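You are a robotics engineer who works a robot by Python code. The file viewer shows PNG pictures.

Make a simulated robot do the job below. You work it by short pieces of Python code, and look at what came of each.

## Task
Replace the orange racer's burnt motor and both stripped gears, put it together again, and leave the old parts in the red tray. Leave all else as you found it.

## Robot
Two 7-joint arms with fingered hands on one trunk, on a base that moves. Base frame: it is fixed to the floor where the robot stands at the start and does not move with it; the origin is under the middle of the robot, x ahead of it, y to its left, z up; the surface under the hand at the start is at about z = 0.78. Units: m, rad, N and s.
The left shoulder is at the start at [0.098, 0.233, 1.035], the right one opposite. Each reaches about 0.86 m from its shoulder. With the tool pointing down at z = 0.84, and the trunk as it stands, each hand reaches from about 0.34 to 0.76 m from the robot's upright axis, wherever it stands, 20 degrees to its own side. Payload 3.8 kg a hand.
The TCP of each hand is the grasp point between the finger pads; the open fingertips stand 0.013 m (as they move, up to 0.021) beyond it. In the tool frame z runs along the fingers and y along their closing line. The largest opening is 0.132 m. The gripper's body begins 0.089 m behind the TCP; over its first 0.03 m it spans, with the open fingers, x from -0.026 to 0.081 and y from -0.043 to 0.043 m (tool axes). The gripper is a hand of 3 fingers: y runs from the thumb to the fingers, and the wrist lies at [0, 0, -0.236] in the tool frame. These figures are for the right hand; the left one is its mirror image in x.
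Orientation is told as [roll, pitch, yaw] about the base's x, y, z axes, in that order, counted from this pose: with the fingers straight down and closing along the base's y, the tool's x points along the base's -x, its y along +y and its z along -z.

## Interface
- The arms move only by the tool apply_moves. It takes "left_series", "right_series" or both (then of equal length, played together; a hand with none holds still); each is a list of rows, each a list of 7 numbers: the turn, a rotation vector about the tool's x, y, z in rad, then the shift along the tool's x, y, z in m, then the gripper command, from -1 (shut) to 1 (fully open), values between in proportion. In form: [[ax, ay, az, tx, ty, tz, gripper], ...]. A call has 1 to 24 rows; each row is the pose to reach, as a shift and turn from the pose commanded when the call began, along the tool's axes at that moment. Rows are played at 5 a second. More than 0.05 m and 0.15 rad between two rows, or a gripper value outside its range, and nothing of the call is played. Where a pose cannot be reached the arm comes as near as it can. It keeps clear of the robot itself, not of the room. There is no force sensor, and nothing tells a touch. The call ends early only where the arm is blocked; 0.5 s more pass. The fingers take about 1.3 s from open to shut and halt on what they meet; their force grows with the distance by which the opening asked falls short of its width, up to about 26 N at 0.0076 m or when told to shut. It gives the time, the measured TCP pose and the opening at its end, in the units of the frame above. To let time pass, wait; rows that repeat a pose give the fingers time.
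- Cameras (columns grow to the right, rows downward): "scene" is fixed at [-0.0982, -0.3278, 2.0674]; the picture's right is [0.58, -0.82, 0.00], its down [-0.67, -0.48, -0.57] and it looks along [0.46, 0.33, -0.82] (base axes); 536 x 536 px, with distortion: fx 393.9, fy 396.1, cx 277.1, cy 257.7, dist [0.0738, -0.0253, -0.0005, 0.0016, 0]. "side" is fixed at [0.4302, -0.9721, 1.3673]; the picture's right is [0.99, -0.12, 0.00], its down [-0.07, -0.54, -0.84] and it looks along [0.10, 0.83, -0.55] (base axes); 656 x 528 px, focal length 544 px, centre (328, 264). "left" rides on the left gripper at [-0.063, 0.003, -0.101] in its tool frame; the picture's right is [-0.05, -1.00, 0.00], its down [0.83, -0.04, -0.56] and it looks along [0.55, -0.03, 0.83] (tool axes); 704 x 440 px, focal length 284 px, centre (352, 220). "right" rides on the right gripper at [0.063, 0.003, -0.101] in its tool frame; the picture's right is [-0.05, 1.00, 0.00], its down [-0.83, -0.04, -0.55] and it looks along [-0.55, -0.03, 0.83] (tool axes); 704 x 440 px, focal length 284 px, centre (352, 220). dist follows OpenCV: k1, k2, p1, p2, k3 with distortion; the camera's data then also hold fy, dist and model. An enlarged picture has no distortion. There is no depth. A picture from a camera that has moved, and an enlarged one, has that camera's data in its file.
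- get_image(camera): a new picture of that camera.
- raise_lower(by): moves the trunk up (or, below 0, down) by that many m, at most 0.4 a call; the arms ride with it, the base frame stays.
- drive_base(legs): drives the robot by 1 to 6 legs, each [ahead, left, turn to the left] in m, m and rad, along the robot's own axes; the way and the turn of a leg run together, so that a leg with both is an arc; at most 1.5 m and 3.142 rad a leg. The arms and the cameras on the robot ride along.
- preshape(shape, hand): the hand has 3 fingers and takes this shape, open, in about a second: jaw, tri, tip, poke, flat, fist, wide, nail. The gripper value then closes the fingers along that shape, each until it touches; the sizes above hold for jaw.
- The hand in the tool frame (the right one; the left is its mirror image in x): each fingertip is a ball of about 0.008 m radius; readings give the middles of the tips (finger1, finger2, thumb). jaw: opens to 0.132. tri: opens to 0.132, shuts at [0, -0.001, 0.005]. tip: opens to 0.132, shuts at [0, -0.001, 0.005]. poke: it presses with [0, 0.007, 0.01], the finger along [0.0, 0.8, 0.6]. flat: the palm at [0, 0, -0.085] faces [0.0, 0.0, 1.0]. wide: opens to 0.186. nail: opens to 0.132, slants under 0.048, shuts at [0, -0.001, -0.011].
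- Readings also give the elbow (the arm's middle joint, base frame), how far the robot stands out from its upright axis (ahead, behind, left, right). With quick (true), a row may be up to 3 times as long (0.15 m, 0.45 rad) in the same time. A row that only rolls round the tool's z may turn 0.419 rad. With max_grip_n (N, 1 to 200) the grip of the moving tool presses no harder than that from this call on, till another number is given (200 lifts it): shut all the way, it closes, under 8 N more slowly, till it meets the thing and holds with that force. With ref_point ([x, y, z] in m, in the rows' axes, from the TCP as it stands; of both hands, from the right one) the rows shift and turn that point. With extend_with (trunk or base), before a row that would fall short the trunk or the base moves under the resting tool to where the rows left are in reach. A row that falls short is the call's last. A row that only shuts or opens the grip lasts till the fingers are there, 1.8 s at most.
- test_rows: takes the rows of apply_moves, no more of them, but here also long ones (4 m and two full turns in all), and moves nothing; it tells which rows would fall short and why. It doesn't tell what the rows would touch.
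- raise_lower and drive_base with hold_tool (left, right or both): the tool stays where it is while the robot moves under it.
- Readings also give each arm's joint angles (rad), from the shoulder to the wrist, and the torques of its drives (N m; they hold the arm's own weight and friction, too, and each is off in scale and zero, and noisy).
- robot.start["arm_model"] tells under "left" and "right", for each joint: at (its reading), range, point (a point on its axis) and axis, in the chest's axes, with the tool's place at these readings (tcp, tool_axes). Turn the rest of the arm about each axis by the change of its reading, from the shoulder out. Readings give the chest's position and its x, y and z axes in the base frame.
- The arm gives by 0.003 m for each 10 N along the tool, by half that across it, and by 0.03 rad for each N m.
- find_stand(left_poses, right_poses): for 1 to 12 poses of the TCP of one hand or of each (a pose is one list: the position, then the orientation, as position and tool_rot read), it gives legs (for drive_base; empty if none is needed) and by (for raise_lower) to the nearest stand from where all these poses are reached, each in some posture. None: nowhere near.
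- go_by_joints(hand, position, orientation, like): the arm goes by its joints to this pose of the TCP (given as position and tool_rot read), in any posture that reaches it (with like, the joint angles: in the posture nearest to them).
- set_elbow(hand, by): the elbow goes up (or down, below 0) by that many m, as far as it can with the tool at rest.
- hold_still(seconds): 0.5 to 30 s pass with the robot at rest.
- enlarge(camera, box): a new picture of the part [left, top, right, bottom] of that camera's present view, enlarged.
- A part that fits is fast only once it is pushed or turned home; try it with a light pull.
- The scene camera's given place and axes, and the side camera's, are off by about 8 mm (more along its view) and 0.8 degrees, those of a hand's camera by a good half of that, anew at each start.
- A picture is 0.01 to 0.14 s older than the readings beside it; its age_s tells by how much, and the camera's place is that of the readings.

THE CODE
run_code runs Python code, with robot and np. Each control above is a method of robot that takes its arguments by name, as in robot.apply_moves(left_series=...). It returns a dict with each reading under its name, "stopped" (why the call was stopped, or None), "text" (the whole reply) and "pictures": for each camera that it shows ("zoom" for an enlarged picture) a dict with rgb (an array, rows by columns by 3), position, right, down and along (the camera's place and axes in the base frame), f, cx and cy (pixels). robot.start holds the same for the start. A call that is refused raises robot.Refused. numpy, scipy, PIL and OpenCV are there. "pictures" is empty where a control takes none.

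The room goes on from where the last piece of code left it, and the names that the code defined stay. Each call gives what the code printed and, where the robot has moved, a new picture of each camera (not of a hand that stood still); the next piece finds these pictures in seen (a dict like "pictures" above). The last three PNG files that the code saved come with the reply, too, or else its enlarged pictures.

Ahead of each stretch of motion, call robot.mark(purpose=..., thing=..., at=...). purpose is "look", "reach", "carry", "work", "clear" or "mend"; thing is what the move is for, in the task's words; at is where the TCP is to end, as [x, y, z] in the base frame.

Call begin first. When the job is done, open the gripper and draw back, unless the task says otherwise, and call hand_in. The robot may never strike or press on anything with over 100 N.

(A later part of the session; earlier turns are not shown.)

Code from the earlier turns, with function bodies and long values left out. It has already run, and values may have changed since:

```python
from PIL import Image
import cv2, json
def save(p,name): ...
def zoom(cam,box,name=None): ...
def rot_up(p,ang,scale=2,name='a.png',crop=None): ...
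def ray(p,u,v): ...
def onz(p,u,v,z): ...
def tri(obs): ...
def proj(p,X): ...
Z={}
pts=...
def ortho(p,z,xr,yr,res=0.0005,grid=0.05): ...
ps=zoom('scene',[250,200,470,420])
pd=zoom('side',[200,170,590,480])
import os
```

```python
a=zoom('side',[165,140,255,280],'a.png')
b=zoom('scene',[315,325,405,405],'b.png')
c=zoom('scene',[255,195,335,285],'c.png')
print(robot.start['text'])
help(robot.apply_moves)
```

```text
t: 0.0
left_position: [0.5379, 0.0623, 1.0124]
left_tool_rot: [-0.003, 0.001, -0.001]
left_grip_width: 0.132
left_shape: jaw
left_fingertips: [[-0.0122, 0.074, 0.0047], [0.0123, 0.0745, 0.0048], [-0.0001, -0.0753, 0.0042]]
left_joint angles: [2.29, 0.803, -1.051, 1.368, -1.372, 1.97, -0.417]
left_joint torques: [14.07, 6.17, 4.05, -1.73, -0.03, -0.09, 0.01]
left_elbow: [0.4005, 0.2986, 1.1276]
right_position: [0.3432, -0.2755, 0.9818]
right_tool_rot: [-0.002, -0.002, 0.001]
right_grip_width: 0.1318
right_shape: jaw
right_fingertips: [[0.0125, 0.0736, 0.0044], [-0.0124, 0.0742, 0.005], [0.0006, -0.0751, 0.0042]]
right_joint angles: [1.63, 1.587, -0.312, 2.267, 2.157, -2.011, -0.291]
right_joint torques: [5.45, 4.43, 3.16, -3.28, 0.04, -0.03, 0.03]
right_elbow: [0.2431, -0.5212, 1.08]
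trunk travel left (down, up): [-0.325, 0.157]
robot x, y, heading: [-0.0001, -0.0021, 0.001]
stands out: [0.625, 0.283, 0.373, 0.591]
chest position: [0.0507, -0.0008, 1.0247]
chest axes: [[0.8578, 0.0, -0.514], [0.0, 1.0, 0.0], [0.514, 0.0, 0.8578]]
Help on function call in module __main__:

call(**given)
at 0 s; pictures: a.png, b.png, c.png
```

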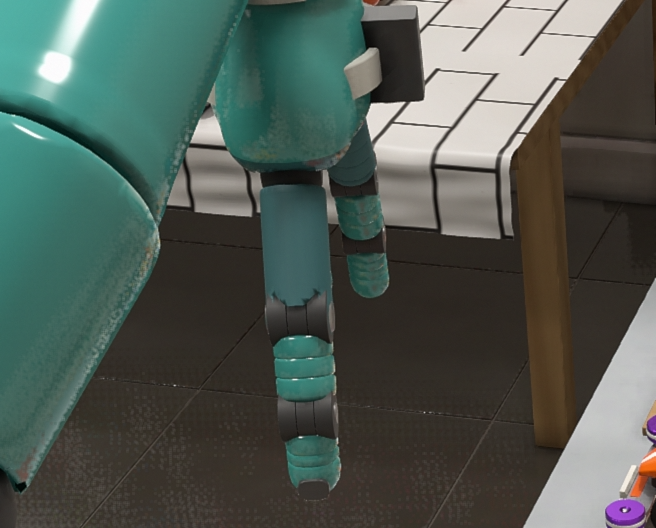

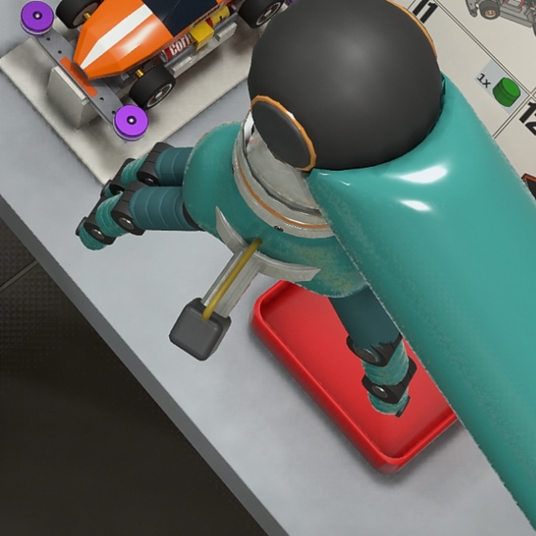

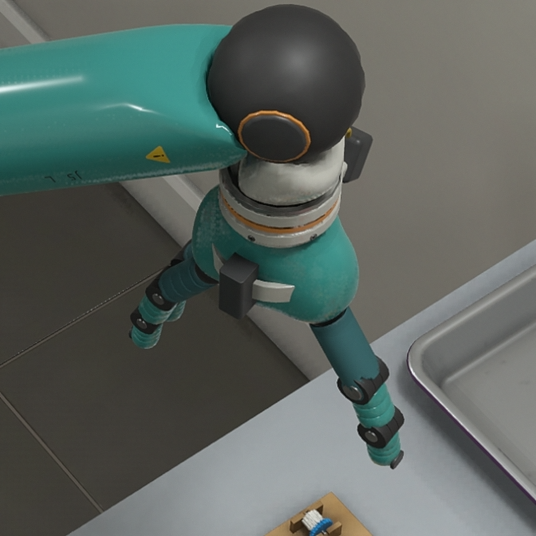

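```python
from scipy.spatial.transform import Rotation as Rot, Slerp
P0=robot.start['pictures']
print('sheetTL',tri([(P0['scene'],421,271),(P0['side'],466,187)]))
print('sheetBL',tri([(P0['right'],383,268),(P0['side'],355,317)]))
print('sheetTR',onz(P0['side'],472,410,0.97))
R0=np.diag([-1.,1,-1])
def Rrpy(rpy): return Rot.from_euler('xyz',rpy).as_matrix()@R0
def rpyR(R): return Rot.from_matrix(R@R0.T).as_euler('xyz')
def Ryaw(deg,pitch=0,roll=0):
    # yaw about z, pitch/roll about the yawed axes (deg)
    return Rrpy(np.radians([roll,pitch,deg]))
CMD={'right':[np.array([0.3424,-0.2756,0.9823]),Rrpy([0,0,0]),1.0],'left':[np.array([0.5378,0.0625,1.0122]),Rrpy([0,0,0]),1.0]}
LOG=[]
def rows_for(hand,poses):
    p0,Rc,_=CMD[hand]
    return [list(map(float,np.r_[Rot.from_matrix(Rc.T@R).as_rotvec(),Rc.T@(np.array(p)-p0),g])) for p,R,g in poses]
def g_of(w): return float(np.clip(2*w/0.132-1,-1,1))
def path(hand,way,step=0.03,astep=0.12,start=None):
    """way: list of (p,R,g[,step]); straight pieces"""
    p,R,g=start or CMD[hand]; out=[]
    for w in way:
        p1=np.array(w[0] if w[0] is not None else p,float); R1=w[1] if w[1] is not None else R; g1=w[2] if w[2] is not None else g
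        st=w[3] if len(w)>3 else step
        rv=Rot.from_matrix(R.T@R1).as_rotvec()
        n=max(1,int(np.ceil(np.linalg.norm(p1-p)/st-1e-6)),int(np.ceil(np.linalg.norm(rv)/astep-1e-6)))
        for i in range(1,n+1):
            s=i/n; out.append((p+(p1-p)*s,R@Rot.from_rotvec(rv*s).as_matrix(),g+(g1-g)*s))
        p,R,g=p1,R1,g1
    return out
def brief(r,hand='right'):
    p=np.array(r[hand+'_position']); pc,Rc,g=CMD[hand]
    e=Rot.from_matrix(Rrpy(r[hand+'_tool_rot'])@Rc.T).as_rotvec()
    print('t',r['t'],hand,'pos',p,'err mm',np.round((p-pc)*1000,1),'rot err mrad',np.round(e*1000,0),'w',r[hand+'_grip_width'],'stopped',r['stopped'])
def play(poses,hand='right',other=None,**kw):
    global last
    assert len(poses)<=24,len(poses)
    args={hand+'_series':rows_for(hand,poses)}
    oh='left' if hand=='right' else 'right'
    if other: args[oh+'_series']=rows_for(oh,other)
    r=robot.apply_moves(**args,**kw)
    CMD[hand]=[np.array(poses[-1][0],float),poses[-1][1],poses[-1][2]]
    if other: CMD[oh]=[np.array(other[-1][0],float),other[-1][1],other[-1][2]]
    last=r; LOG.append((hand,[c.copy() if hasattr(c,'copy') else c for c in CMD[hand]],{k:v for k,v in r.items() if k!='pictures'}))
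    brief(r,hand)
    if r['stopped']: print(r['text'])
    return r
def test(poses,hand='right'):
    r=robot.test_rows(**{hand+'_series':rows_for(hand,poses)}); print(r['text'])
test([(np.array([0.45,-0.21,0.94]),Ryaw(-8),0),(np.array([0.58,-0.175,0.9]),Ryaw(-15.4),0),(np.array([0.58,-0.175,0.83]),Ryaw(-15.4),0),(np.array([0.53,-0.155,0.81]),Ryaw(74.6),0),(np.array([0.59,0.05,0.78]),Ryaw(74.6),0),(np.array([0.59,0.05,0.78]),Ryaw(-15.4),0),(np.array([0.64,0.0,0.78]),Ryaw(-15.4),0),(np.array([0.53,-0.155,0.81]),Ryaw(-105.4),0)])
```

```text
sheetTL (array([ 0.7019, -0.3046,  1.0395]), [3.8, 3.8])
sheetBL (array([ 0.5667, -0.2432,  0.7773]), [3.0, 3.0])
sheetTR [ 0.6081 -0.6354  0.97  ]
right hand would fall short: row 5, 6, 7, 8 (row 5: the arm would meet the other arm; short by 0.116 m and 0.0 rad; another posture of the arm reaches the last pose; with extend_with the robot looks for a place from which the rows are in reach)
right fingertips at the last pose, as now bent (base frame): [[0.604, -0.163, 0.806], [0.598, -0.186, 0.806], [0.458, -0.135, 0.806]]
at 0 s; pictures: scene, side
```

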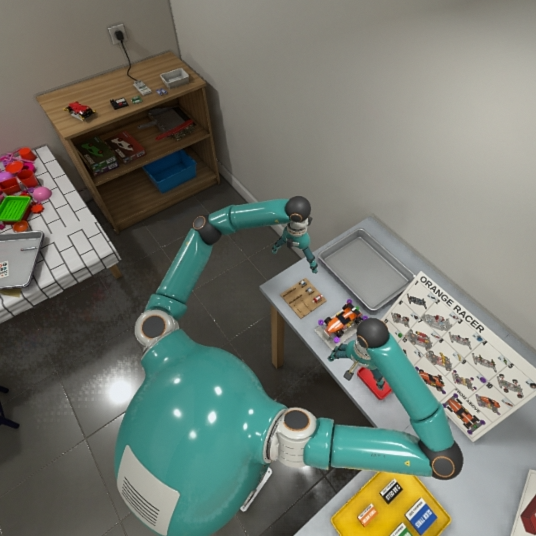

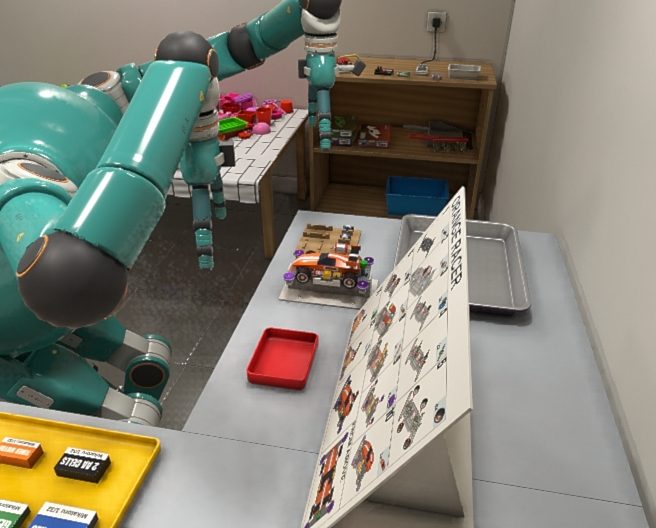

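```python
VIEWS={}
def snap(name,cam='right',box=None,fn=None):
    p=zoom(cam,box,fn) if box is not None else robot.get_image(camera=cam)['pictures'][cam]
    if fn and box is None: save(p,fn)
    p['cam']=cam; p['cmd']=[c.copy() if hasattr(c,'copy') else c for c in CMD[cam]] if cam in CMD else None
    VIEWS[name]=p; return p
for k,c in [('side0','side'),('right0','right'),('scene0','scene'),('left0','left'),('left0b','left')]:
    p=Z[k]; p['cam']=c; p['cmd']=[x.copy() if hasattr(x,'copy') else x for x in CMD[c]] if c in CMD else None; VIEWS[k]=p
snap('r0full','right',[0,0,704,440]); snap('l0full','left',[0,0,704,440])
snap('r0a','right',[230,130,470,280]); snap('r0b','right',[220,235,400,345]); snap('r0c','right',[220,325,400,440])
robot.mark(purpose='reach',thing="racer's rear wing",at=[0.575,-0.172,0.86])
r=robot.preshape(shape='tip',hand='right'); print(r['right_fingertips'],r['right_grip_width'],r['right_position'],r['right_tool_rot'])
r=play(path('right',[([0.45,-0.19,0.95],Ryaw(-8),g_of(0.08))],step=0.025))
print(r['text'])
p=snap('r1full','right',[0,0,704,440],'a.png')
print({a:b for a,b in p.items() if a!='rgb'})
```

```text
[[0.0125, 0.0736, 0.0044], [-0.0124, 0.0742, 0.005], [0.0006, -0.0751, 0.0042]] 0.1318 [0.3432, -0.2754, 0.9818] [-0.002, -0.002, 0.001]
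t 2.6 right pos [ 0.4484 -0.1896  0.9501] err mm [-1.6  0.4  0.1] rot err mrad [0. 2. 1.] w 0.0831 stopped None
t: 2.6
left_position: [0.5378, 0.0622, 1.0124]
left_tool_rot: [-0.001, 0.001, -0.001]
left_grip_width: 0.132
left_shape: jaw
left_fingertips: [[-0.0122, 0.074, 0.0047], [0.0123, 0.0745, 0.0048], [-0.0001, -0.0753, 0.0042]]
left_joint angles: [2.283, 0.803, -1.052, 1.372, -1.374, 1.965, -0.417]
left_joint torques: [14.02, 6.47, 3.63, -1.73, -0.15, -0.16, -0.01]
left_elbow: [0.4013, 0.301, 1.1301]
right_position: [0.4484, -0.1896, 0.9501]
right_tool_rot: [0.0, 0.002, -0.139]
right_grip_width: 0.0831
right_shape: tip
right_fingertips: [[0.0112, 0.0477, 0.0051], [-0.0119, 0.0469, 0.0042], [0.0011, -0.0504, 0.0044]]
right_joint angles: [2.032, 1.292, -0.958, 1.993, 1.892, -1.852, -0.19]
right_joint torques: [8.54, 2.48, 4.86, -1.56, -0.02, 0.04, 0.03]
right_elbow: [0.3323, -0.4479, 1.0938]
right joints allow a turn about the tool's z of: [3.316, -2.793]
trunk travel left (down, up): [-0.325, 0.157]
robot x, y, heading: [-0.0001, -0.0021, 0.001]
stands out: [0.625, 0.283, 0.373, 0.517]
chest position: [0.051, 0.0002, 1.0278]
chest axes: [[0.8594, 0.0, -0.5114], [0.0, 1.0, 0.0], [0.5114, 0.0, 0.8594]]
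{'position': array([ 0.389 , -0.1778,  1.0507]), 'right': array([0.1879, 0.9822, 0.001 ]), 'down': array([ 0.8182, -0.1571,  0.553 ]), 'along': array([ 0.5434, -0.1031, -0.8332]), 'f': 283.9, 'cx': 352.0, 'cy': 220.0, 'age_s': 0.031, 'cam': 'right', 'cmd': [array([ 0.45, -0.19,  0.95]), array([[-0.9903,  0.1392,  0.    ],
       [ 0.1392,  0.9903,  0.    ],
       [ 0.    ,  0.    , -1.    ]]), 0.21212121212121215]}
at 3 s; pictures: scene, right, side, a.png
```

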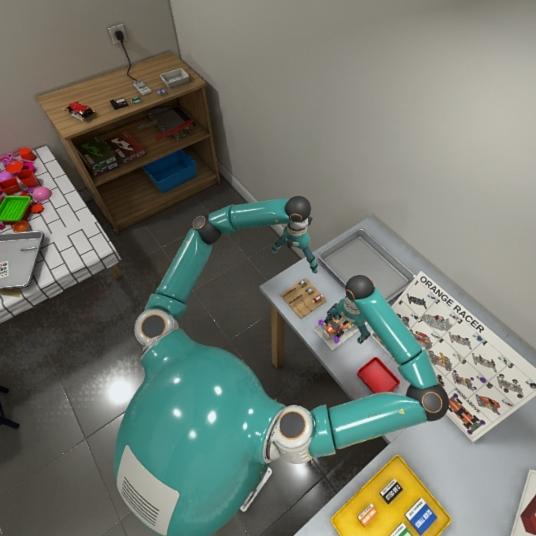

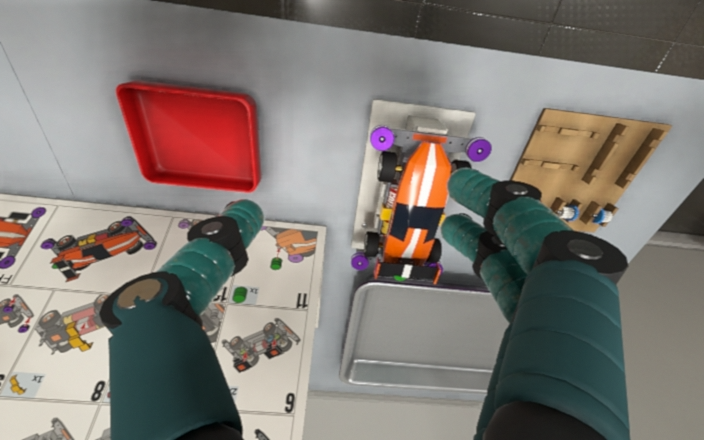

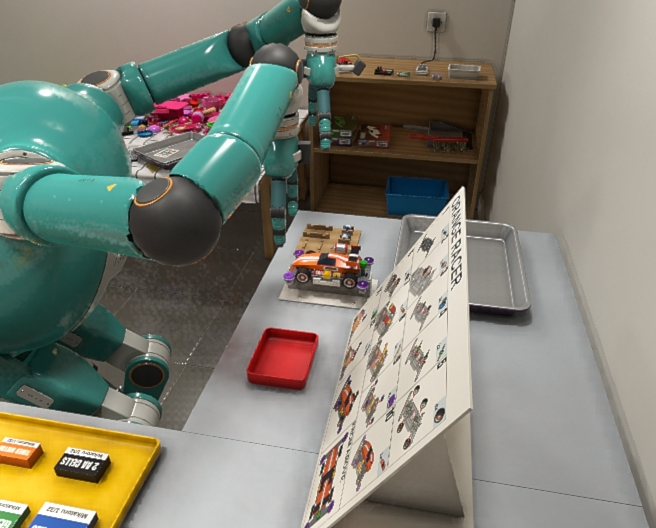

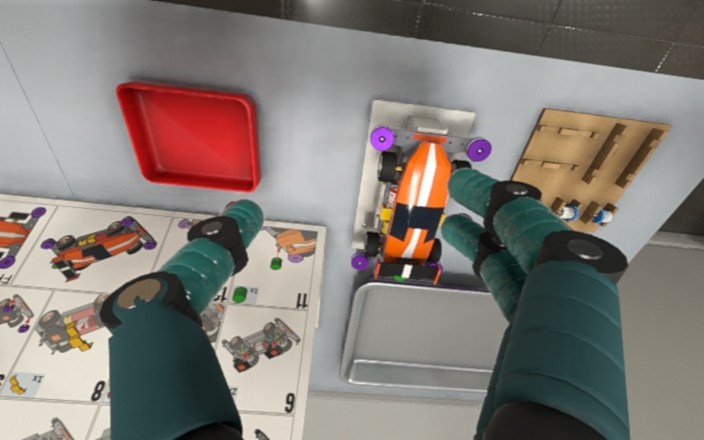

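```python
snap('r1a','right',[290,90,610,290],'a.png'); snap('r1b','right',[500,100,680,230],'b.png'); snap('r1c','right',[170,205,350,345],'c.png');snap('r1d','right',[170,300,350,440])
snap('r1e','right',[350,95,510,195]);snap('r1f','right',[330,200,490,300]);snap('r1g','right',[0,180,190,330]);
```

```text
at 3 s; pictures: a.png, b.png, c.png
```

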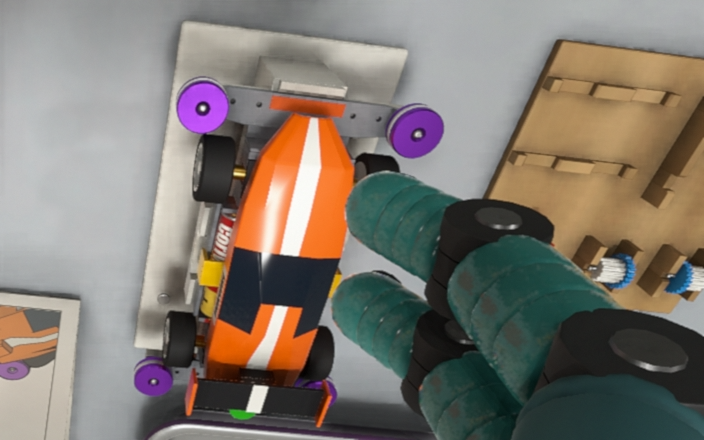

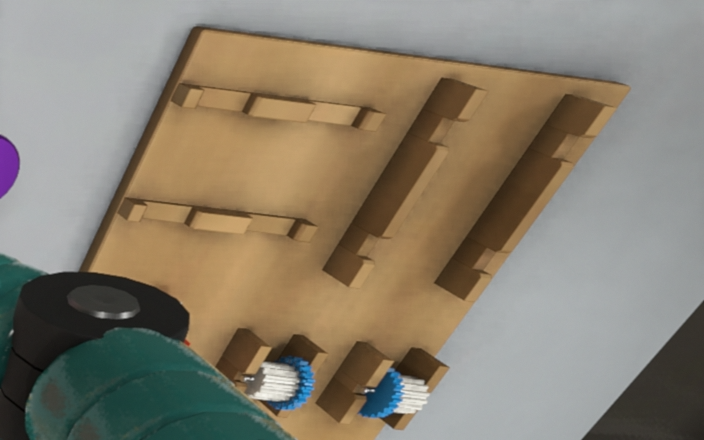

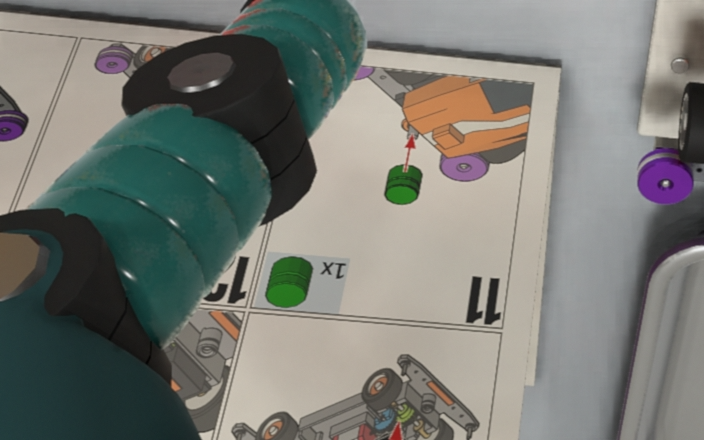

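```python
r=play(path('right',[([0.55,-0.167,0.905],Ryaw(-15.4),g_of(0.075))],step=0.025))
print(r['right_fingertips'])
snap('r2full','right',[0,0,704,440]);
snap('r2a','right',[240,130,480,280],'a.png'); snap('r2b','right',[240,0,480,150],'b.png'); snap('r2c','right',[440,0,704,200],'c.png');snap('r2d','right',[0,90,240,260]); snap('r2e','right',[60,150,300,330])
```

```text
t 4.1 right pos [ 0.5503 -0.1669  0.9053] err mm [0.3 0.1 0.3] rot err mrad [-3. -2. -2.] w 0.0749 stopped None
[[0.0127, 0.0452, 0.005], [-0.0122, 0.0454, 0.0052], [0.0001, -0.0467, 0.0039]]
at 4 s; pictures: scene, right, side, a.png, b.png, c.png
```

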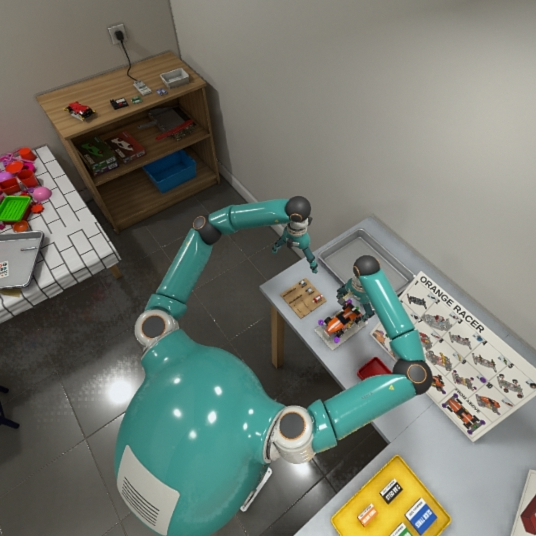

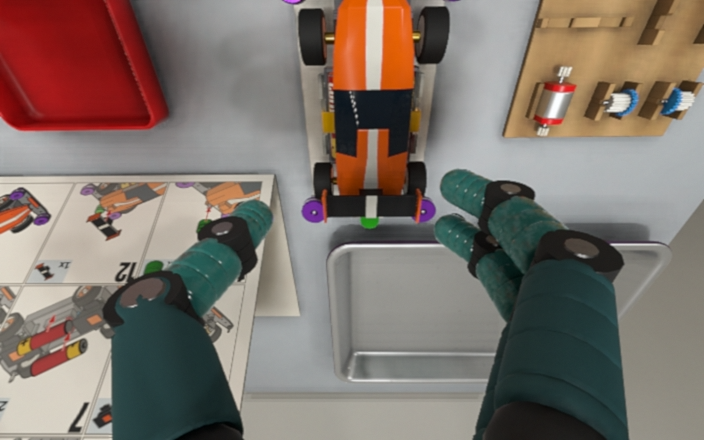

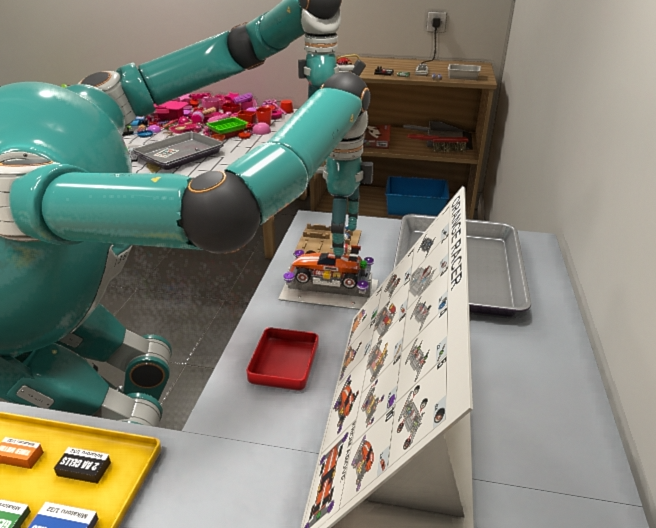

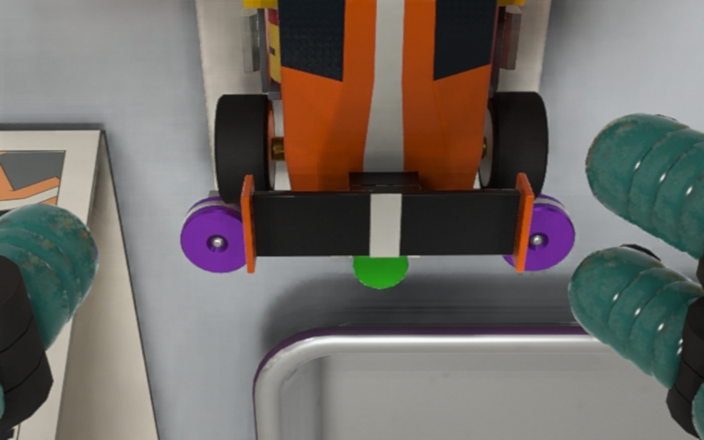

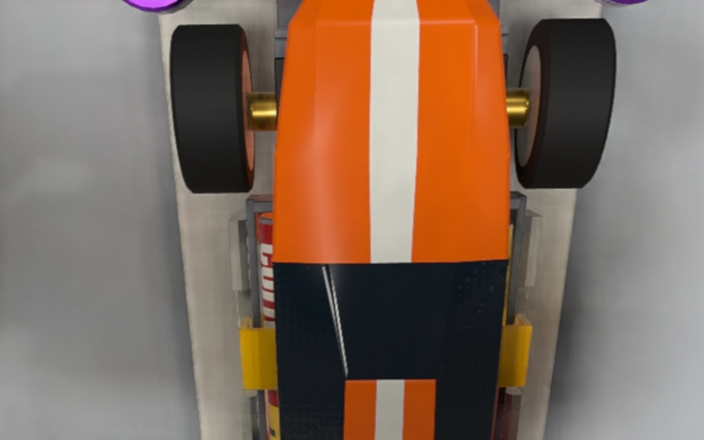

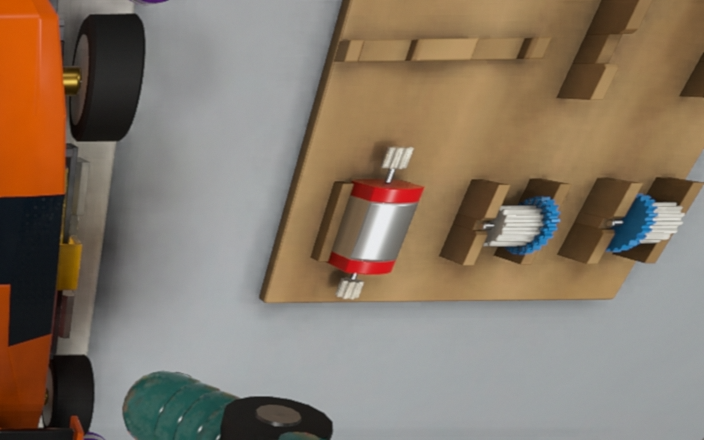

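```python
def camT(p): return np.array([p['right'],p['down'],p['along']]).T, np.array(p['position'])
for k in ['r0full','r1full','r2full']:
    p=VIEWS[k]; Rc,c=camT(p); pc,Rt,_=p['cmd']
    print(k,Rt.T@(c-pc),Rot.from_matrix(Rt.T@Rc).as_rotvec())
for h,c,r in LOG:
    p=VIEWS['r1full' if r['t']<3 else 'r2full']; Rc,cc=camT(p); Rt=Rrpy(r['right_tool_rot'])
    print('reading',Rt.T@(cc-r['right_position']),Rot.from_matrix(Rt.T@Rc).as_rotvec())
snap('s2a','side',[275,225,385,313],'a.png'); snap('c2a','scene',[300,285,380,365],'b.png'); snap('l2a','left',[500,10,680,122],'c.png')
snap('l2b','left',[440,110,620,222]);snap('l2c','left',[300,0,480,112]);snap('l2d','left',[300,70,480,182]);snap('c2b','scene',[268,260,348,340]);
```

```text
r0full [ 0.0632  0.0033 -0.1014] [-0.4527 -0.4765  1.5703]
r1full [ 0.0621  0.0036 -0.1007] [-0.4514 -0.4727  1.5695]
r2full [ 0.0623  0.0029 -0.1   ] [-0.4532 -0.4815  1.5703]
reading [ 0.0607  0.0035 -0.1005] [-0.4529 -0.4744  1.5697]
reading [ 0.0623  0.0023 -0.0999] [-0.4527 -0.4771  1.5692]
at 4 s; pictures: a.png, b.png, c.png
```

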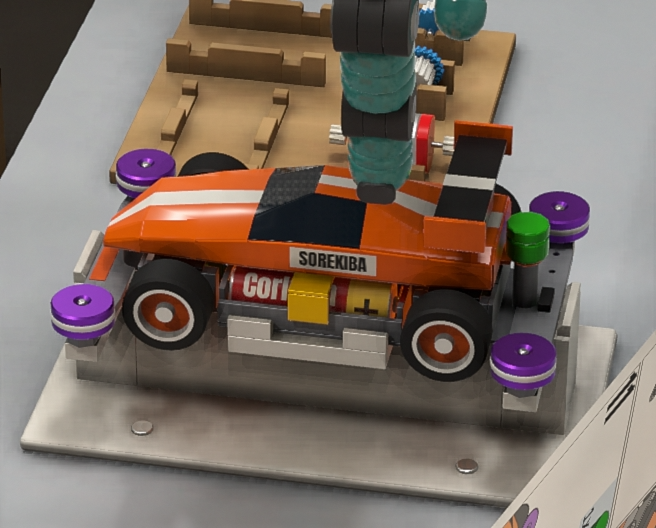

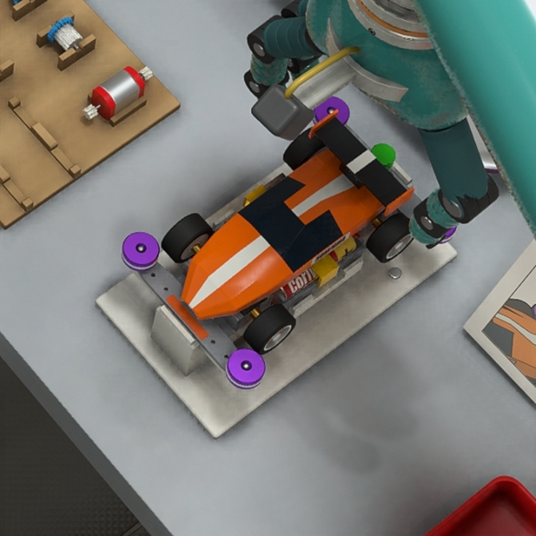

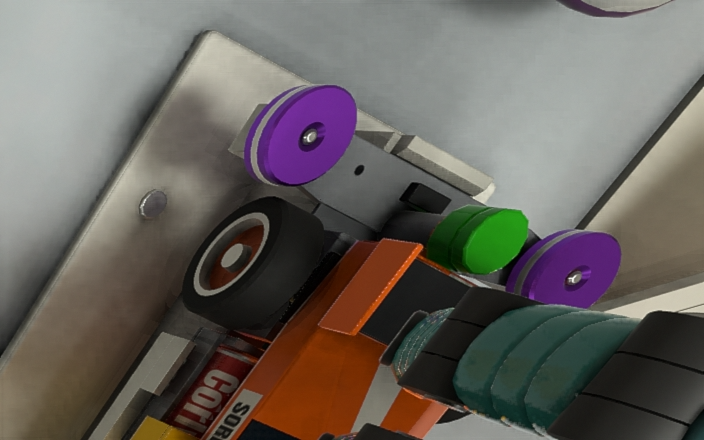

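```python
def show(*names):
    for n,f in zip(names,'abc'): save(VIEWS[n],f+'.png')
show('l2b','l2c','c2b')
```

```text
at 4 s; pictures: a.png, b.png, c.png
```

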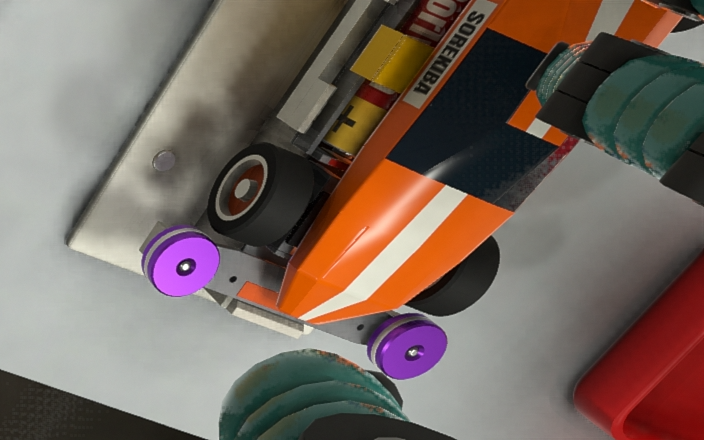

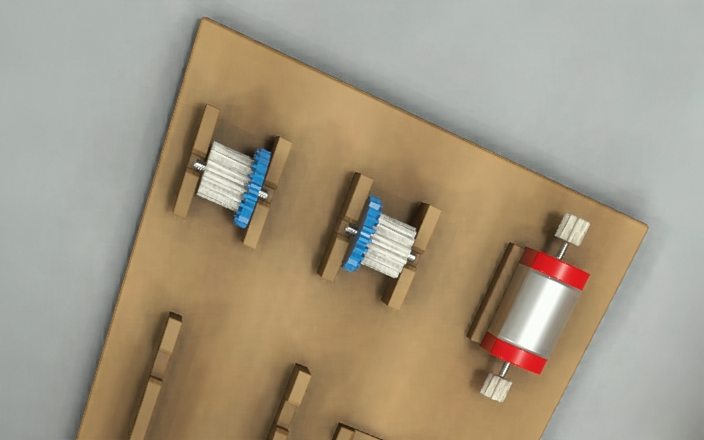

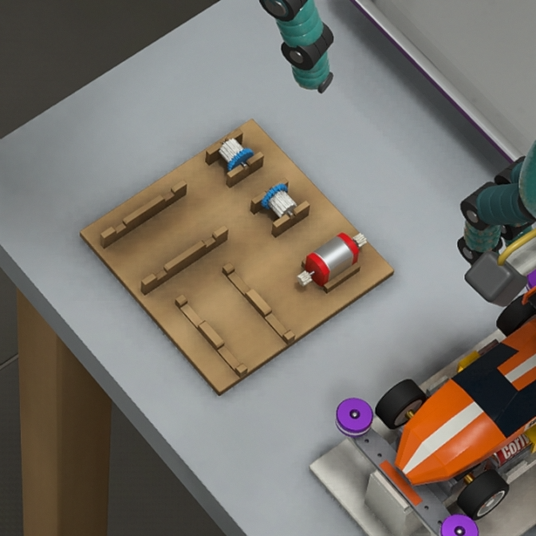

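```python
show('r1e','r1f','r2d')
```

```text
at 4 s; pictures: a.png, b.png, c.png
```

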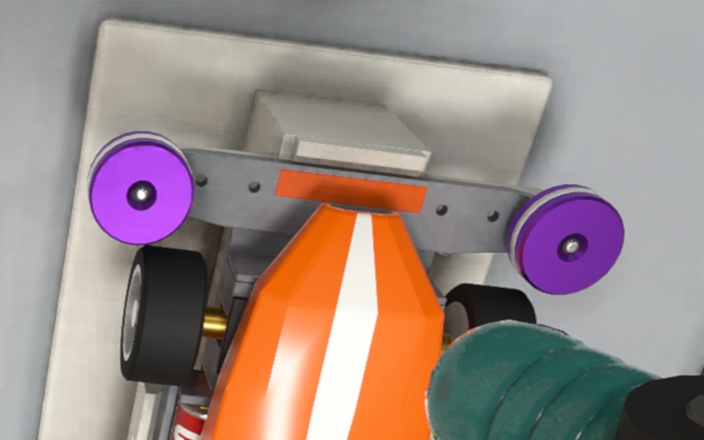

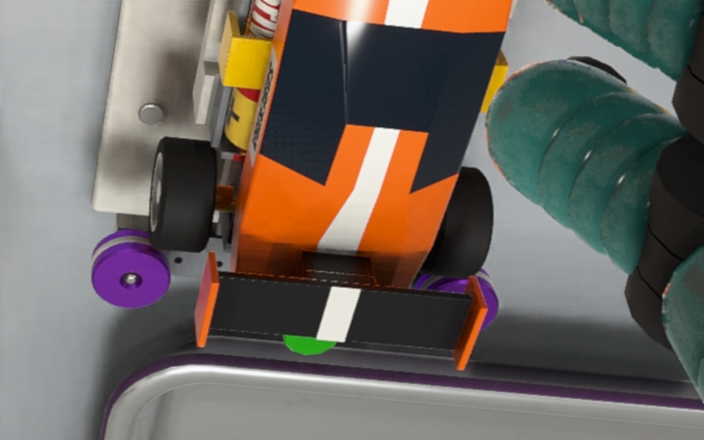

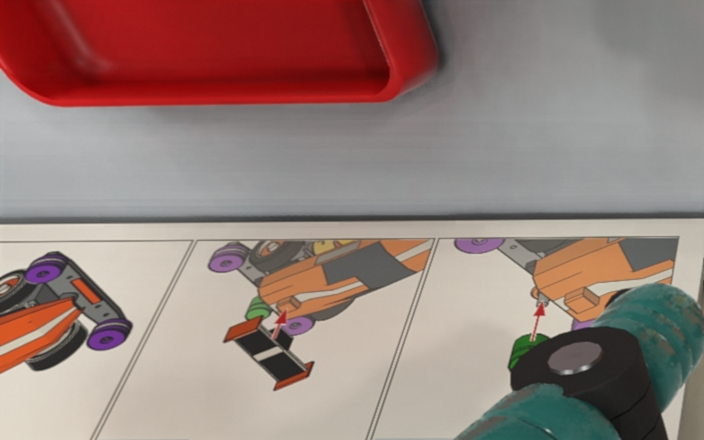

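```python
from scipy.optimize import least_squares
MOUNT_R=Rot.from_rotvec([-0.4527,-0.4765,1.5700]).as_matrix(); MOUNT_P=np.array([0.0626,0.0032,-0.1008])
OBS={ # point: [(view,u,v)]
'FL':[('s2a',145,163),('c2a',140,248),('c2b',354,414),('l2b',186,267),('r1e',571,246)],
'FR':[('s2a',82,302),('c2a',246,366),('l2b',413,353),('r1e',142,194),('right0',329,134)],
'RL':[('s2a',559,206),('c2a',331,110),('l2a',311,136),('r2a',538,240)],
'RR':[('s2a',523,352),('l2a',574,279),('r1f',131,279),('r2a',218,242),('right0',197,362)],
'scrFR':[('s2a',141,427),('right0',287,104)],
'scrRR':[('s2a',467,465),('right0',201,268),('c2a',395,273),('r1f',150,112)],
'holeFL':[('r1e',442,210),('l2b',233,279),('c2a',165,288)],
'holeFR':[('r1e',254,187),('l2b',360,327),('c2a',212,342)],
'plFR':[('s2a',22,444),('c2a',216,437),('r1e',102,20),('right0',298,23)],
'plFL':[('c2a',96,302),('r1e',551,75),('l2b',69,245)],
'plRR':[('c2a',457,253),('r1f',93,209),('right0',157,311)],
'bFL':[('s2a',516,33),('c2b',251,119),('l2c',203,17),('r2c',616,298)],
'bFR':[('c2b',395,272),('l2c',648,227),('r2c',266,302),('c2a',181,106)],
'bNL':[('c2b',80,234),('r1b',630,87),('left0b',168,318)],
'bNR':[('c2b',219,393),('r1b',201,28),('left0b',403,403)],
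'winFL':[('r2b',509,260),('l2b',386,159),('r1f',505,33)],
'winFR':[('r2b',274,263),('r1f',292,10),('s2a',249,239),('l2b',515,212)],
'winRR':[('r2a',342,80),('r1f',325,185),('s2a',367,203)],
'winRL':[('r2a',434,80),('r1f',411,193)],
'sheetBL':[('r1c',561,69),('r2a',101,131),('c2a',464,327),('r0b',633,131)],
'c11':[('r1c',534,84),('r2d',679,237)],
'pin1':[('c2b',305,278),('l2c',496,388),('r2c',398,158),('c2a',91,112)],
'pin2':[('c2b',361,241),('l2c',572,229),('r2c',350,290),('c2a',146,73)],
}
show('r0b','r0a')
def stopkey(p):
    return (p['cam'],)+tuple(np.round(p['position'],4)) if p['cam'] in('right','left') else (p['cam'],)
def with_pose(p,R,c):
    q=dict(p); q['right'],q['down'],q['along']=R[:,0],R[:,1],R[:,2]; q['position']=c; return q
im=VIEWS['r2a']['rgb'].copy(); p=VIEWS['r2a']; pc,Rt,_=p['cmd']
q=with_pose(p,Rt@MOUNT_R,pc+Rt@MOUNT_P)
for t in [[0.0123,0.0453,0.0048],[-0.0123,0.0453,0.0048],[0,-0.0467,0.004]]:
    X=pc+Rt@t; uv=proj(q,X); d=(X-q['position'])@q['along']; print(uv,0.008*q['f']/d)
    cv2.circle(im,tuple(int(x) for x in uv),int(0.008*q['f']/d),(255,255,0),1)
Image.fromarray(im).save('c.png')
```

```text
[652.9524 128.0181] 58.17904263684982
[626.5186 275.2202] 51.981555139105886
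[ 13.4339 235.9183] 54.04076054549772
at 4 s; pictures: a.png, b.png, c.png
```

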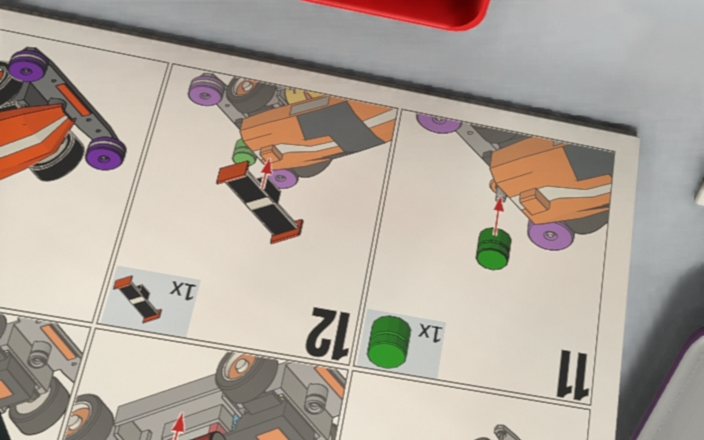

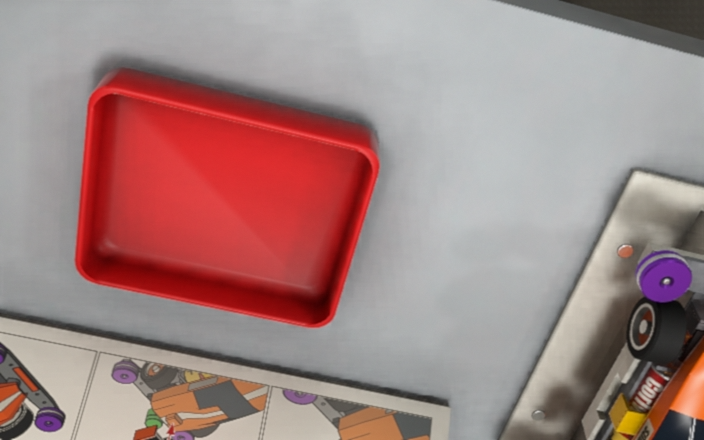

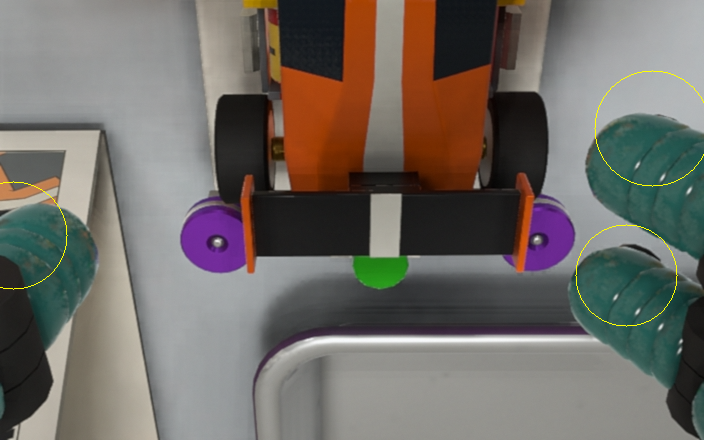

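```python
OBS['c11']+=[('r0b',615,151)]
OBS['c12']=[('r0b',173,64),('r2d',197,241)]
OBS['c11b']=[('r0b',402,109),('r2d',439,239)]
OBS['c11c']=[('r0b',593,405),('r1c',502,327)]
OBS['c11d']=[('r0b',353,367),('r1c',251,307)]
TOOLOBS=[] # (view, tool point, u, v, sigma_px, stop view for the tool pose)
def run_ba(verbose=True,sp=0.0005,sr=0.002):
    global CAL,PTS
    names=list(OBS)
    used=set(v for n in names for v,_,_ in OBS[n])|set(t[0] for t in TOOLOBS)|set(t[5] for t in TOOLOBS)
    stops=sorted(set(stopkey(VIEWS[v]) for v in used),key=str)
    si={s:i for i,s in enumerate(stops)}
    X0=np.array([PTS[n] if n in PTS else tri([(calv(v),a,b) for v,a,b in OBS[n]])[0] for n in names])
    ns=len(stops)
    x0=np.r_[CAL['mount'],np.concatenate([CAL['stop'].get(s,np.zeros(6)) for s in stops]),X0.ravel()]
    byview={}
    for j,n in enumerate(names):
        for v,a,b in OBS[n]: byview.setdefault(v,[]).append((j,a,b))
    byview={v:(np.array([o[0] for o in l]),np.array([o[1:] for o in l],float)) for v,l in byview.items()}
    def unpack(x): return x[:6],x[6:6+6*ns].reshape(ns,6),x[6+6*ns:].reshape(-1,3)
    def f(x):
        m,S,X=unpack(x); res=[]
        for v,(js,uv) in byview.items():
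            p=VIEWS[v]; q=posed(p,m,S[si[stopkey(p)]])
            res.append(((proj(q,X[js])-uv)/1.5).ravel())
        for v,t,a,b,sg,sv in TOOLOBS:
            p=VIEWS[v]; q=posed(p,m,S[si[stopkey(p)]]); pt,Rt=toolpose(VIEWS[sv],S[si[stopkey(VIEWS[sv])]])
            res.append((proj(q,pt+Rt@t)-[a,b])/sg)
        res.append(m/np.r_[[0.006]*3,[0.004]*3])
        for s,i in si.items():
            res.append(S[i]/(np.r_[[sr]*3,[sp]*3] if s[0]=='right' else np.r_[[0.012]*3,[0.008]*3]))
        return np.concatenate(res)
    sol=least_squares(f,x0,x_scale=0.001,loss='soft_l1',f_scale=2.0)
    m,S,X=unpack(sol.x)
    CAL={'mount':m,'stop':{s:S[i] for s,i in si.items()}}; PTS=dict(zip(names,X))
    if verbose:
        print('cost',sol.cost,'mount rot mrad',m[:3]*1000,'mm',m[3:]*1000)
        for s,i in si.items(): print(s[0],s[1:] and np.array(s[1:]),np.round(S[i]*1000,1))
        for n in names:
            e=[(v,np.round(proj(calv(v),PTS[n])-[a,b],0).tolist()) for v,a,b in OBS[n] if np.linalg.norm(proj(calv(v),PTS[n])-[a,b])>3]
            if verbose>1 or e: print(n,PTS[n],e)
def toolpose(p,s):
    pc,Rt,_=p['cmd']; return pc+s[3:],Rot.from_rotvec(s[:3]).as_matrix()@Rt
def posed(p,m,s):
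    if p['cam']=='right':
        pt,Rt=toolpose(p,s)
        return with_pose(p,Rt@Rot.from_rotvec(m[:3]).as_matrix()@MOUNT_R,pt+Rt@(MOUNT_P+m[3:]))
    Rc,c=camT(p); return with_pose(p,Rot.from_rotvec(s[:3]).as_matrix()@Rc,c+s[3:])
CAL={'mount':np.zeros(6),'stop':{}};PTS={}
def calv(v):
    p=VIEWS[v] if isinstance(v,str) else v
    return posed(p,CAL['mount'],CAL['stop'].get(stopkey(p),np.zeros(6)))
run_ba(2)
```

```text
cost 41.145839604554524 mount rot mrad [ 5.7884  0.4494 -0.1372] mm [ 4.7338  1.0316 -1.0885]
left [0.6009 0.0663 1.1129] [-5.4 -5.9 -4.5  5.8 -1.1  1.4]
left [0.601  0.0665 1.1128] [-1.6 -4.9 -2.9  6.1 -1.3 -3.7]
right [ 0.2792 -0.2723  1.0837] [-0.1 -0.7  0.1  0.2 -0.  -0.1]
right [ 0.389  -0.1778  1.0507] [ 0.4  1.7  0.5 -0.5  0.2  0.1]
right [ 0.4907 -0.1477  1.005 ] [-0.9 -0.7 -0.6  0.2 -0.1 -0.1]
scene () [14.3 -5.3  1.8  3.7 -2.8 -1.2]
side () [ 9.6 -2.2  3.6  2.9  1.  -1.3]
FL [ 0.4816 -0.0917  0.8308] []
FR [ 0.4574 -0.1676  0.8303] []
RL [ 0.6078 -0.1314  0.8306] []
RR [ 0.5833 -0.2077  0.8299] []
scrFR [ 0.4735 -0.1694  0.7845] []
scrRR [ 0.569  -0.1993  0.7837] []
holeFL [ 0.4742 -0.1121  0.8209] []
holeFR [ 0.4618 -0.1474  0.8258] [('l2b', [-16.0, 2.0])]
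plFR [ 0.4371 -0.1688  0.7807] []
plFL [ 0.4652 -0.0788  0.7804] []
plRR [ 0.5972 -0.2201  0.7848] []
bFL [0.6287 0.0642 0.7831] []
bFR [ 0.591  -0.0541  0.7824] []
bNL [0.5118 0.1018 0.7808] []
bNR [ 0.4743 -0.0156  0.7789] []
winFL [ 0.52   -0.1238  0.8464] []
winFR [ 0.5076 -0.1634  0.846 ] []
winRR [ 0.5431 -0.162   0.8555] []
winRL [ 0.5483 -0.1454  0.8556] []
sheetBL [ 0.5647 -0.2438  0.7788] [('r1c', [-2.0, -3.0])]
c11 [ 0.5632 -0.2519  0.7897] []
pin1 [ 0.5524 -0.0192  0.7942] []
pin2 [ 0.5903 -0.0311  0.7938] []
c12 [ 0.5149 -0.4036  0.7899] []
c11b [ 0.5392 -0.3271  0.7898] []
c11c [ 0.6014 -0.2642  0.8663] []
c11d [ 0.58   -0.3402  0.8648] []
at 4 s; pictures: none, as the robot has not moved
```

```python
OBS['holeFR']=OBS['holeFR'][:1]+OBS['holeFR'][2:]
run_ba(0)
def setframe():
    global CO,CA,CB,YAW,CR
    CO=(PTS['FL']+PTS['FR']+PTS['RL']+PTS['RR'])/4; CO[2]=0.78
    d=(PTS['RL']-PTS['FL'])+(PTS['RR']-PTS['FR']); YAW=np.degrees(np.arctan2(d[1],d[0]))
    CA=np.array([np.cos(np.radians(YAW)),np.sin(np.radians(YAW)),0]); CB=np.cross([0,0,1],CA); CR=np.array([CA,CB,[0,0,1]]).T
setframe(); print(CO,YAW)
def W(a,b,z): return CO+CR@np.array([a,b,z])/1000
def C(X): return np.round((np.array(X)-CO)@CR*1000,1)
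def T(*obs):
    X,e=tri([(calv(v),a,b) for v,a,b in obs]); return C(X),e
def Oz(v,a,b,z): return C(onz(calv(v),a,b,0.78+z/1000))
def Oax(v,u,w,axis,val):
    o,d=ray(calv(v),u,w); o=(o-CO)@CR*1000; d=d@CR; return np.round(o+d*(val-o[axis])/d[axis],1)
for n in PTS: print(n,C(PTS[n]),end='; ')
print()
print('wingR top front',T(('r2a',250,175),('s2a',424,218),('r1f',213,254)))
print('wingR top rear',T(('r2a',251,271),('s2a',485,222),('r1f',202,346)))
print('wingL top front',T(('r2a',526,174),('s2a',455,122),('l2a',356,334),('r1f',475,278)))
print('wingL top rear',T(('r2a',521,271),('s2a',513,125),('l2a',421,244),('r1f',462,369)))
print('wingL bot',Oax('l2a',385,239,1,27),Oax('l2a',319,325,1,27),'R bot',Oax('s2a',424,247,1,-27),Oax('s2a',484,252,1,-27))
print('cap top',T(('s2a',529,222),('l2a',496,241),('c2a',384,154)))
def overlay_tips(v,tips,toolview=None,fn='a.png',r=0.008):
    q=calv(v); im=q['rgb'].copy(); tv=VIEWS[toolview or v]; pc,Rt=toolpose(tv,CAL['stop'].get(stopkey(tv),np.zeros(6)))
    for t in tips:
        X=pc+Rt@np.array(t); uv=proj(q,X); d=(X-q['position'])@q['along']
        cv2.circle(im,tuple(int(x) for x in uv),int(r*q['f']/d),(255,255,0),1)
    Image.fromarray(im).save(fn)
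tips=[[0.0123,0.0453,0.0048],[-0.0123,0.0453,0.0048],[0,-0.0467,0.004]]
overlay_tips('r2a',tips);overlay_tips('s2a',tips,'r2a','b.png');overlay_tips('l2a',tips,'r2a','c.png')
```

```text
[ 0.5327 -0.1496  0.78  ] -17.560831665543844
FL [-66.1  39.8  51.1]; FR [-66.2 -39.8  50.6]; RL [66.3 40.1 50.8]; RR [ 66.  -40.1  50.1]; scrFR [-50.3 -36.6   4.8]; scrRR [ 49.7 -36.4   4. ]; holeFL [-66.9  18.1  41.2]; holeFR [-65.6 -16.8  36.3]; plFR [-85.3 -47.1   1. ]; plFL [-85.5  47.1   0.9]; plRR [ 82.8 -47.7   5.1]; bFL [ 27.  232.5   3.6]; bFR [ 26.8 108.6   2.9]; bNL [-95.5 233.4   1.2]; bNR [-95.9 110.2  -0.8]; winFL [-19.7  20.8  66.7]; winFR [-19.6 -20.7  66.2]; winRR [13.8 -8.6 75.7]; winRL [13.8  8.8 75.8]; sheetBL [ 59.1 -80.1  -1. ]; c11 [ 60.1 -88.3   9.9]; pin1 [-20.5 130.2  14.7]; pin2 [ 19.2 130.3  14.3]; c12 [  59.8 -247.5   10.1]; c11b [  59.9 -167.2   10. ]; c11c [100.2 -88.5  86.6]; c11d [ 102.6 -167.4   85.1]; 
wingR top front (array([ 31.7, -27.1,  81.5]), [0.8, 2.9, 2.3])
wingR top rear (array([ 51.5, -27.7,  85.1]), [0.3, 0.3, 0.0])
wingL top front (array([32.7, 26.6, 82.6]), [1.9, 3.0, 2.7, 3.3])
wingL top rear (array([52. , 27.9, 85.2]), [0.3, 0.3, 0.4, 0.4])
wingL bot [52.4 27.  74.6] [34.6 27.  74.3] R bot [ 34.  -27.   74.1] [ 51.7 -27.   74.6]
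cap top (array([61.5, -0.4, 69.1]), [0.4, 0.4, 0.5])
at 4 s; pictures: a.png, b.png, c.png
```

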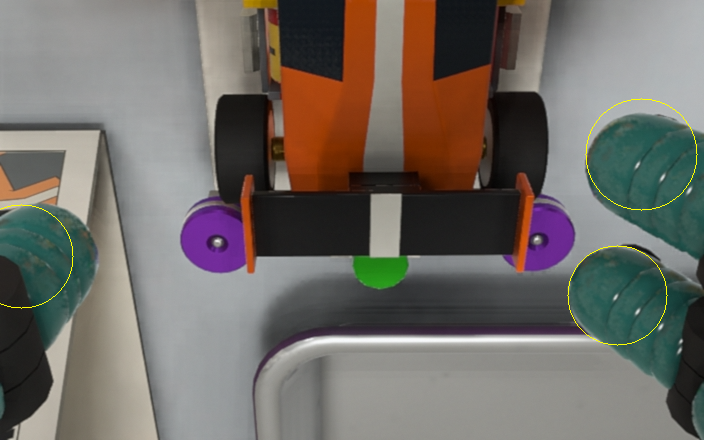

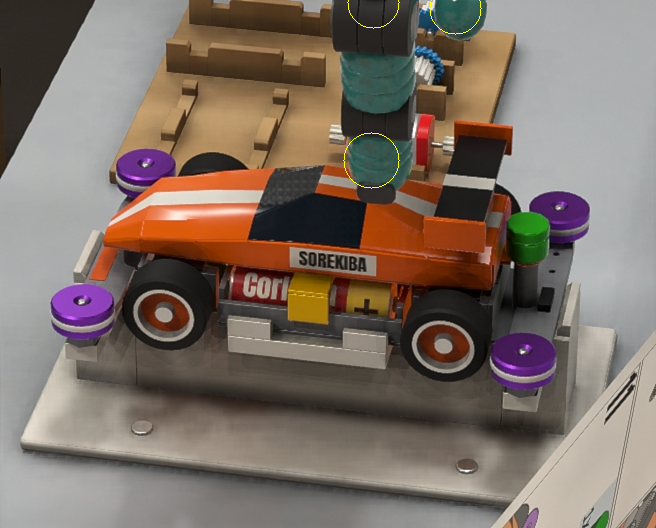

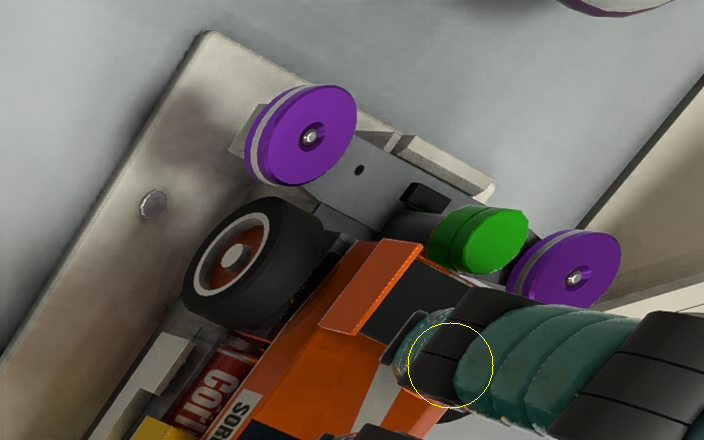

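```python
snap('r2t','right',[215,150,495,325]); snap('s2t','side',[305,195,385,265]); snap('l2t','left',[560,60,704,170])
overlay_tips('r2t',tips);overlay_tips('s2t',tips,'r2a','b.png');overlay_tips('l2t',tips,'r2a','c.png')
```

```text
at 4 s; pictures: a.png, b.png, c.png
```

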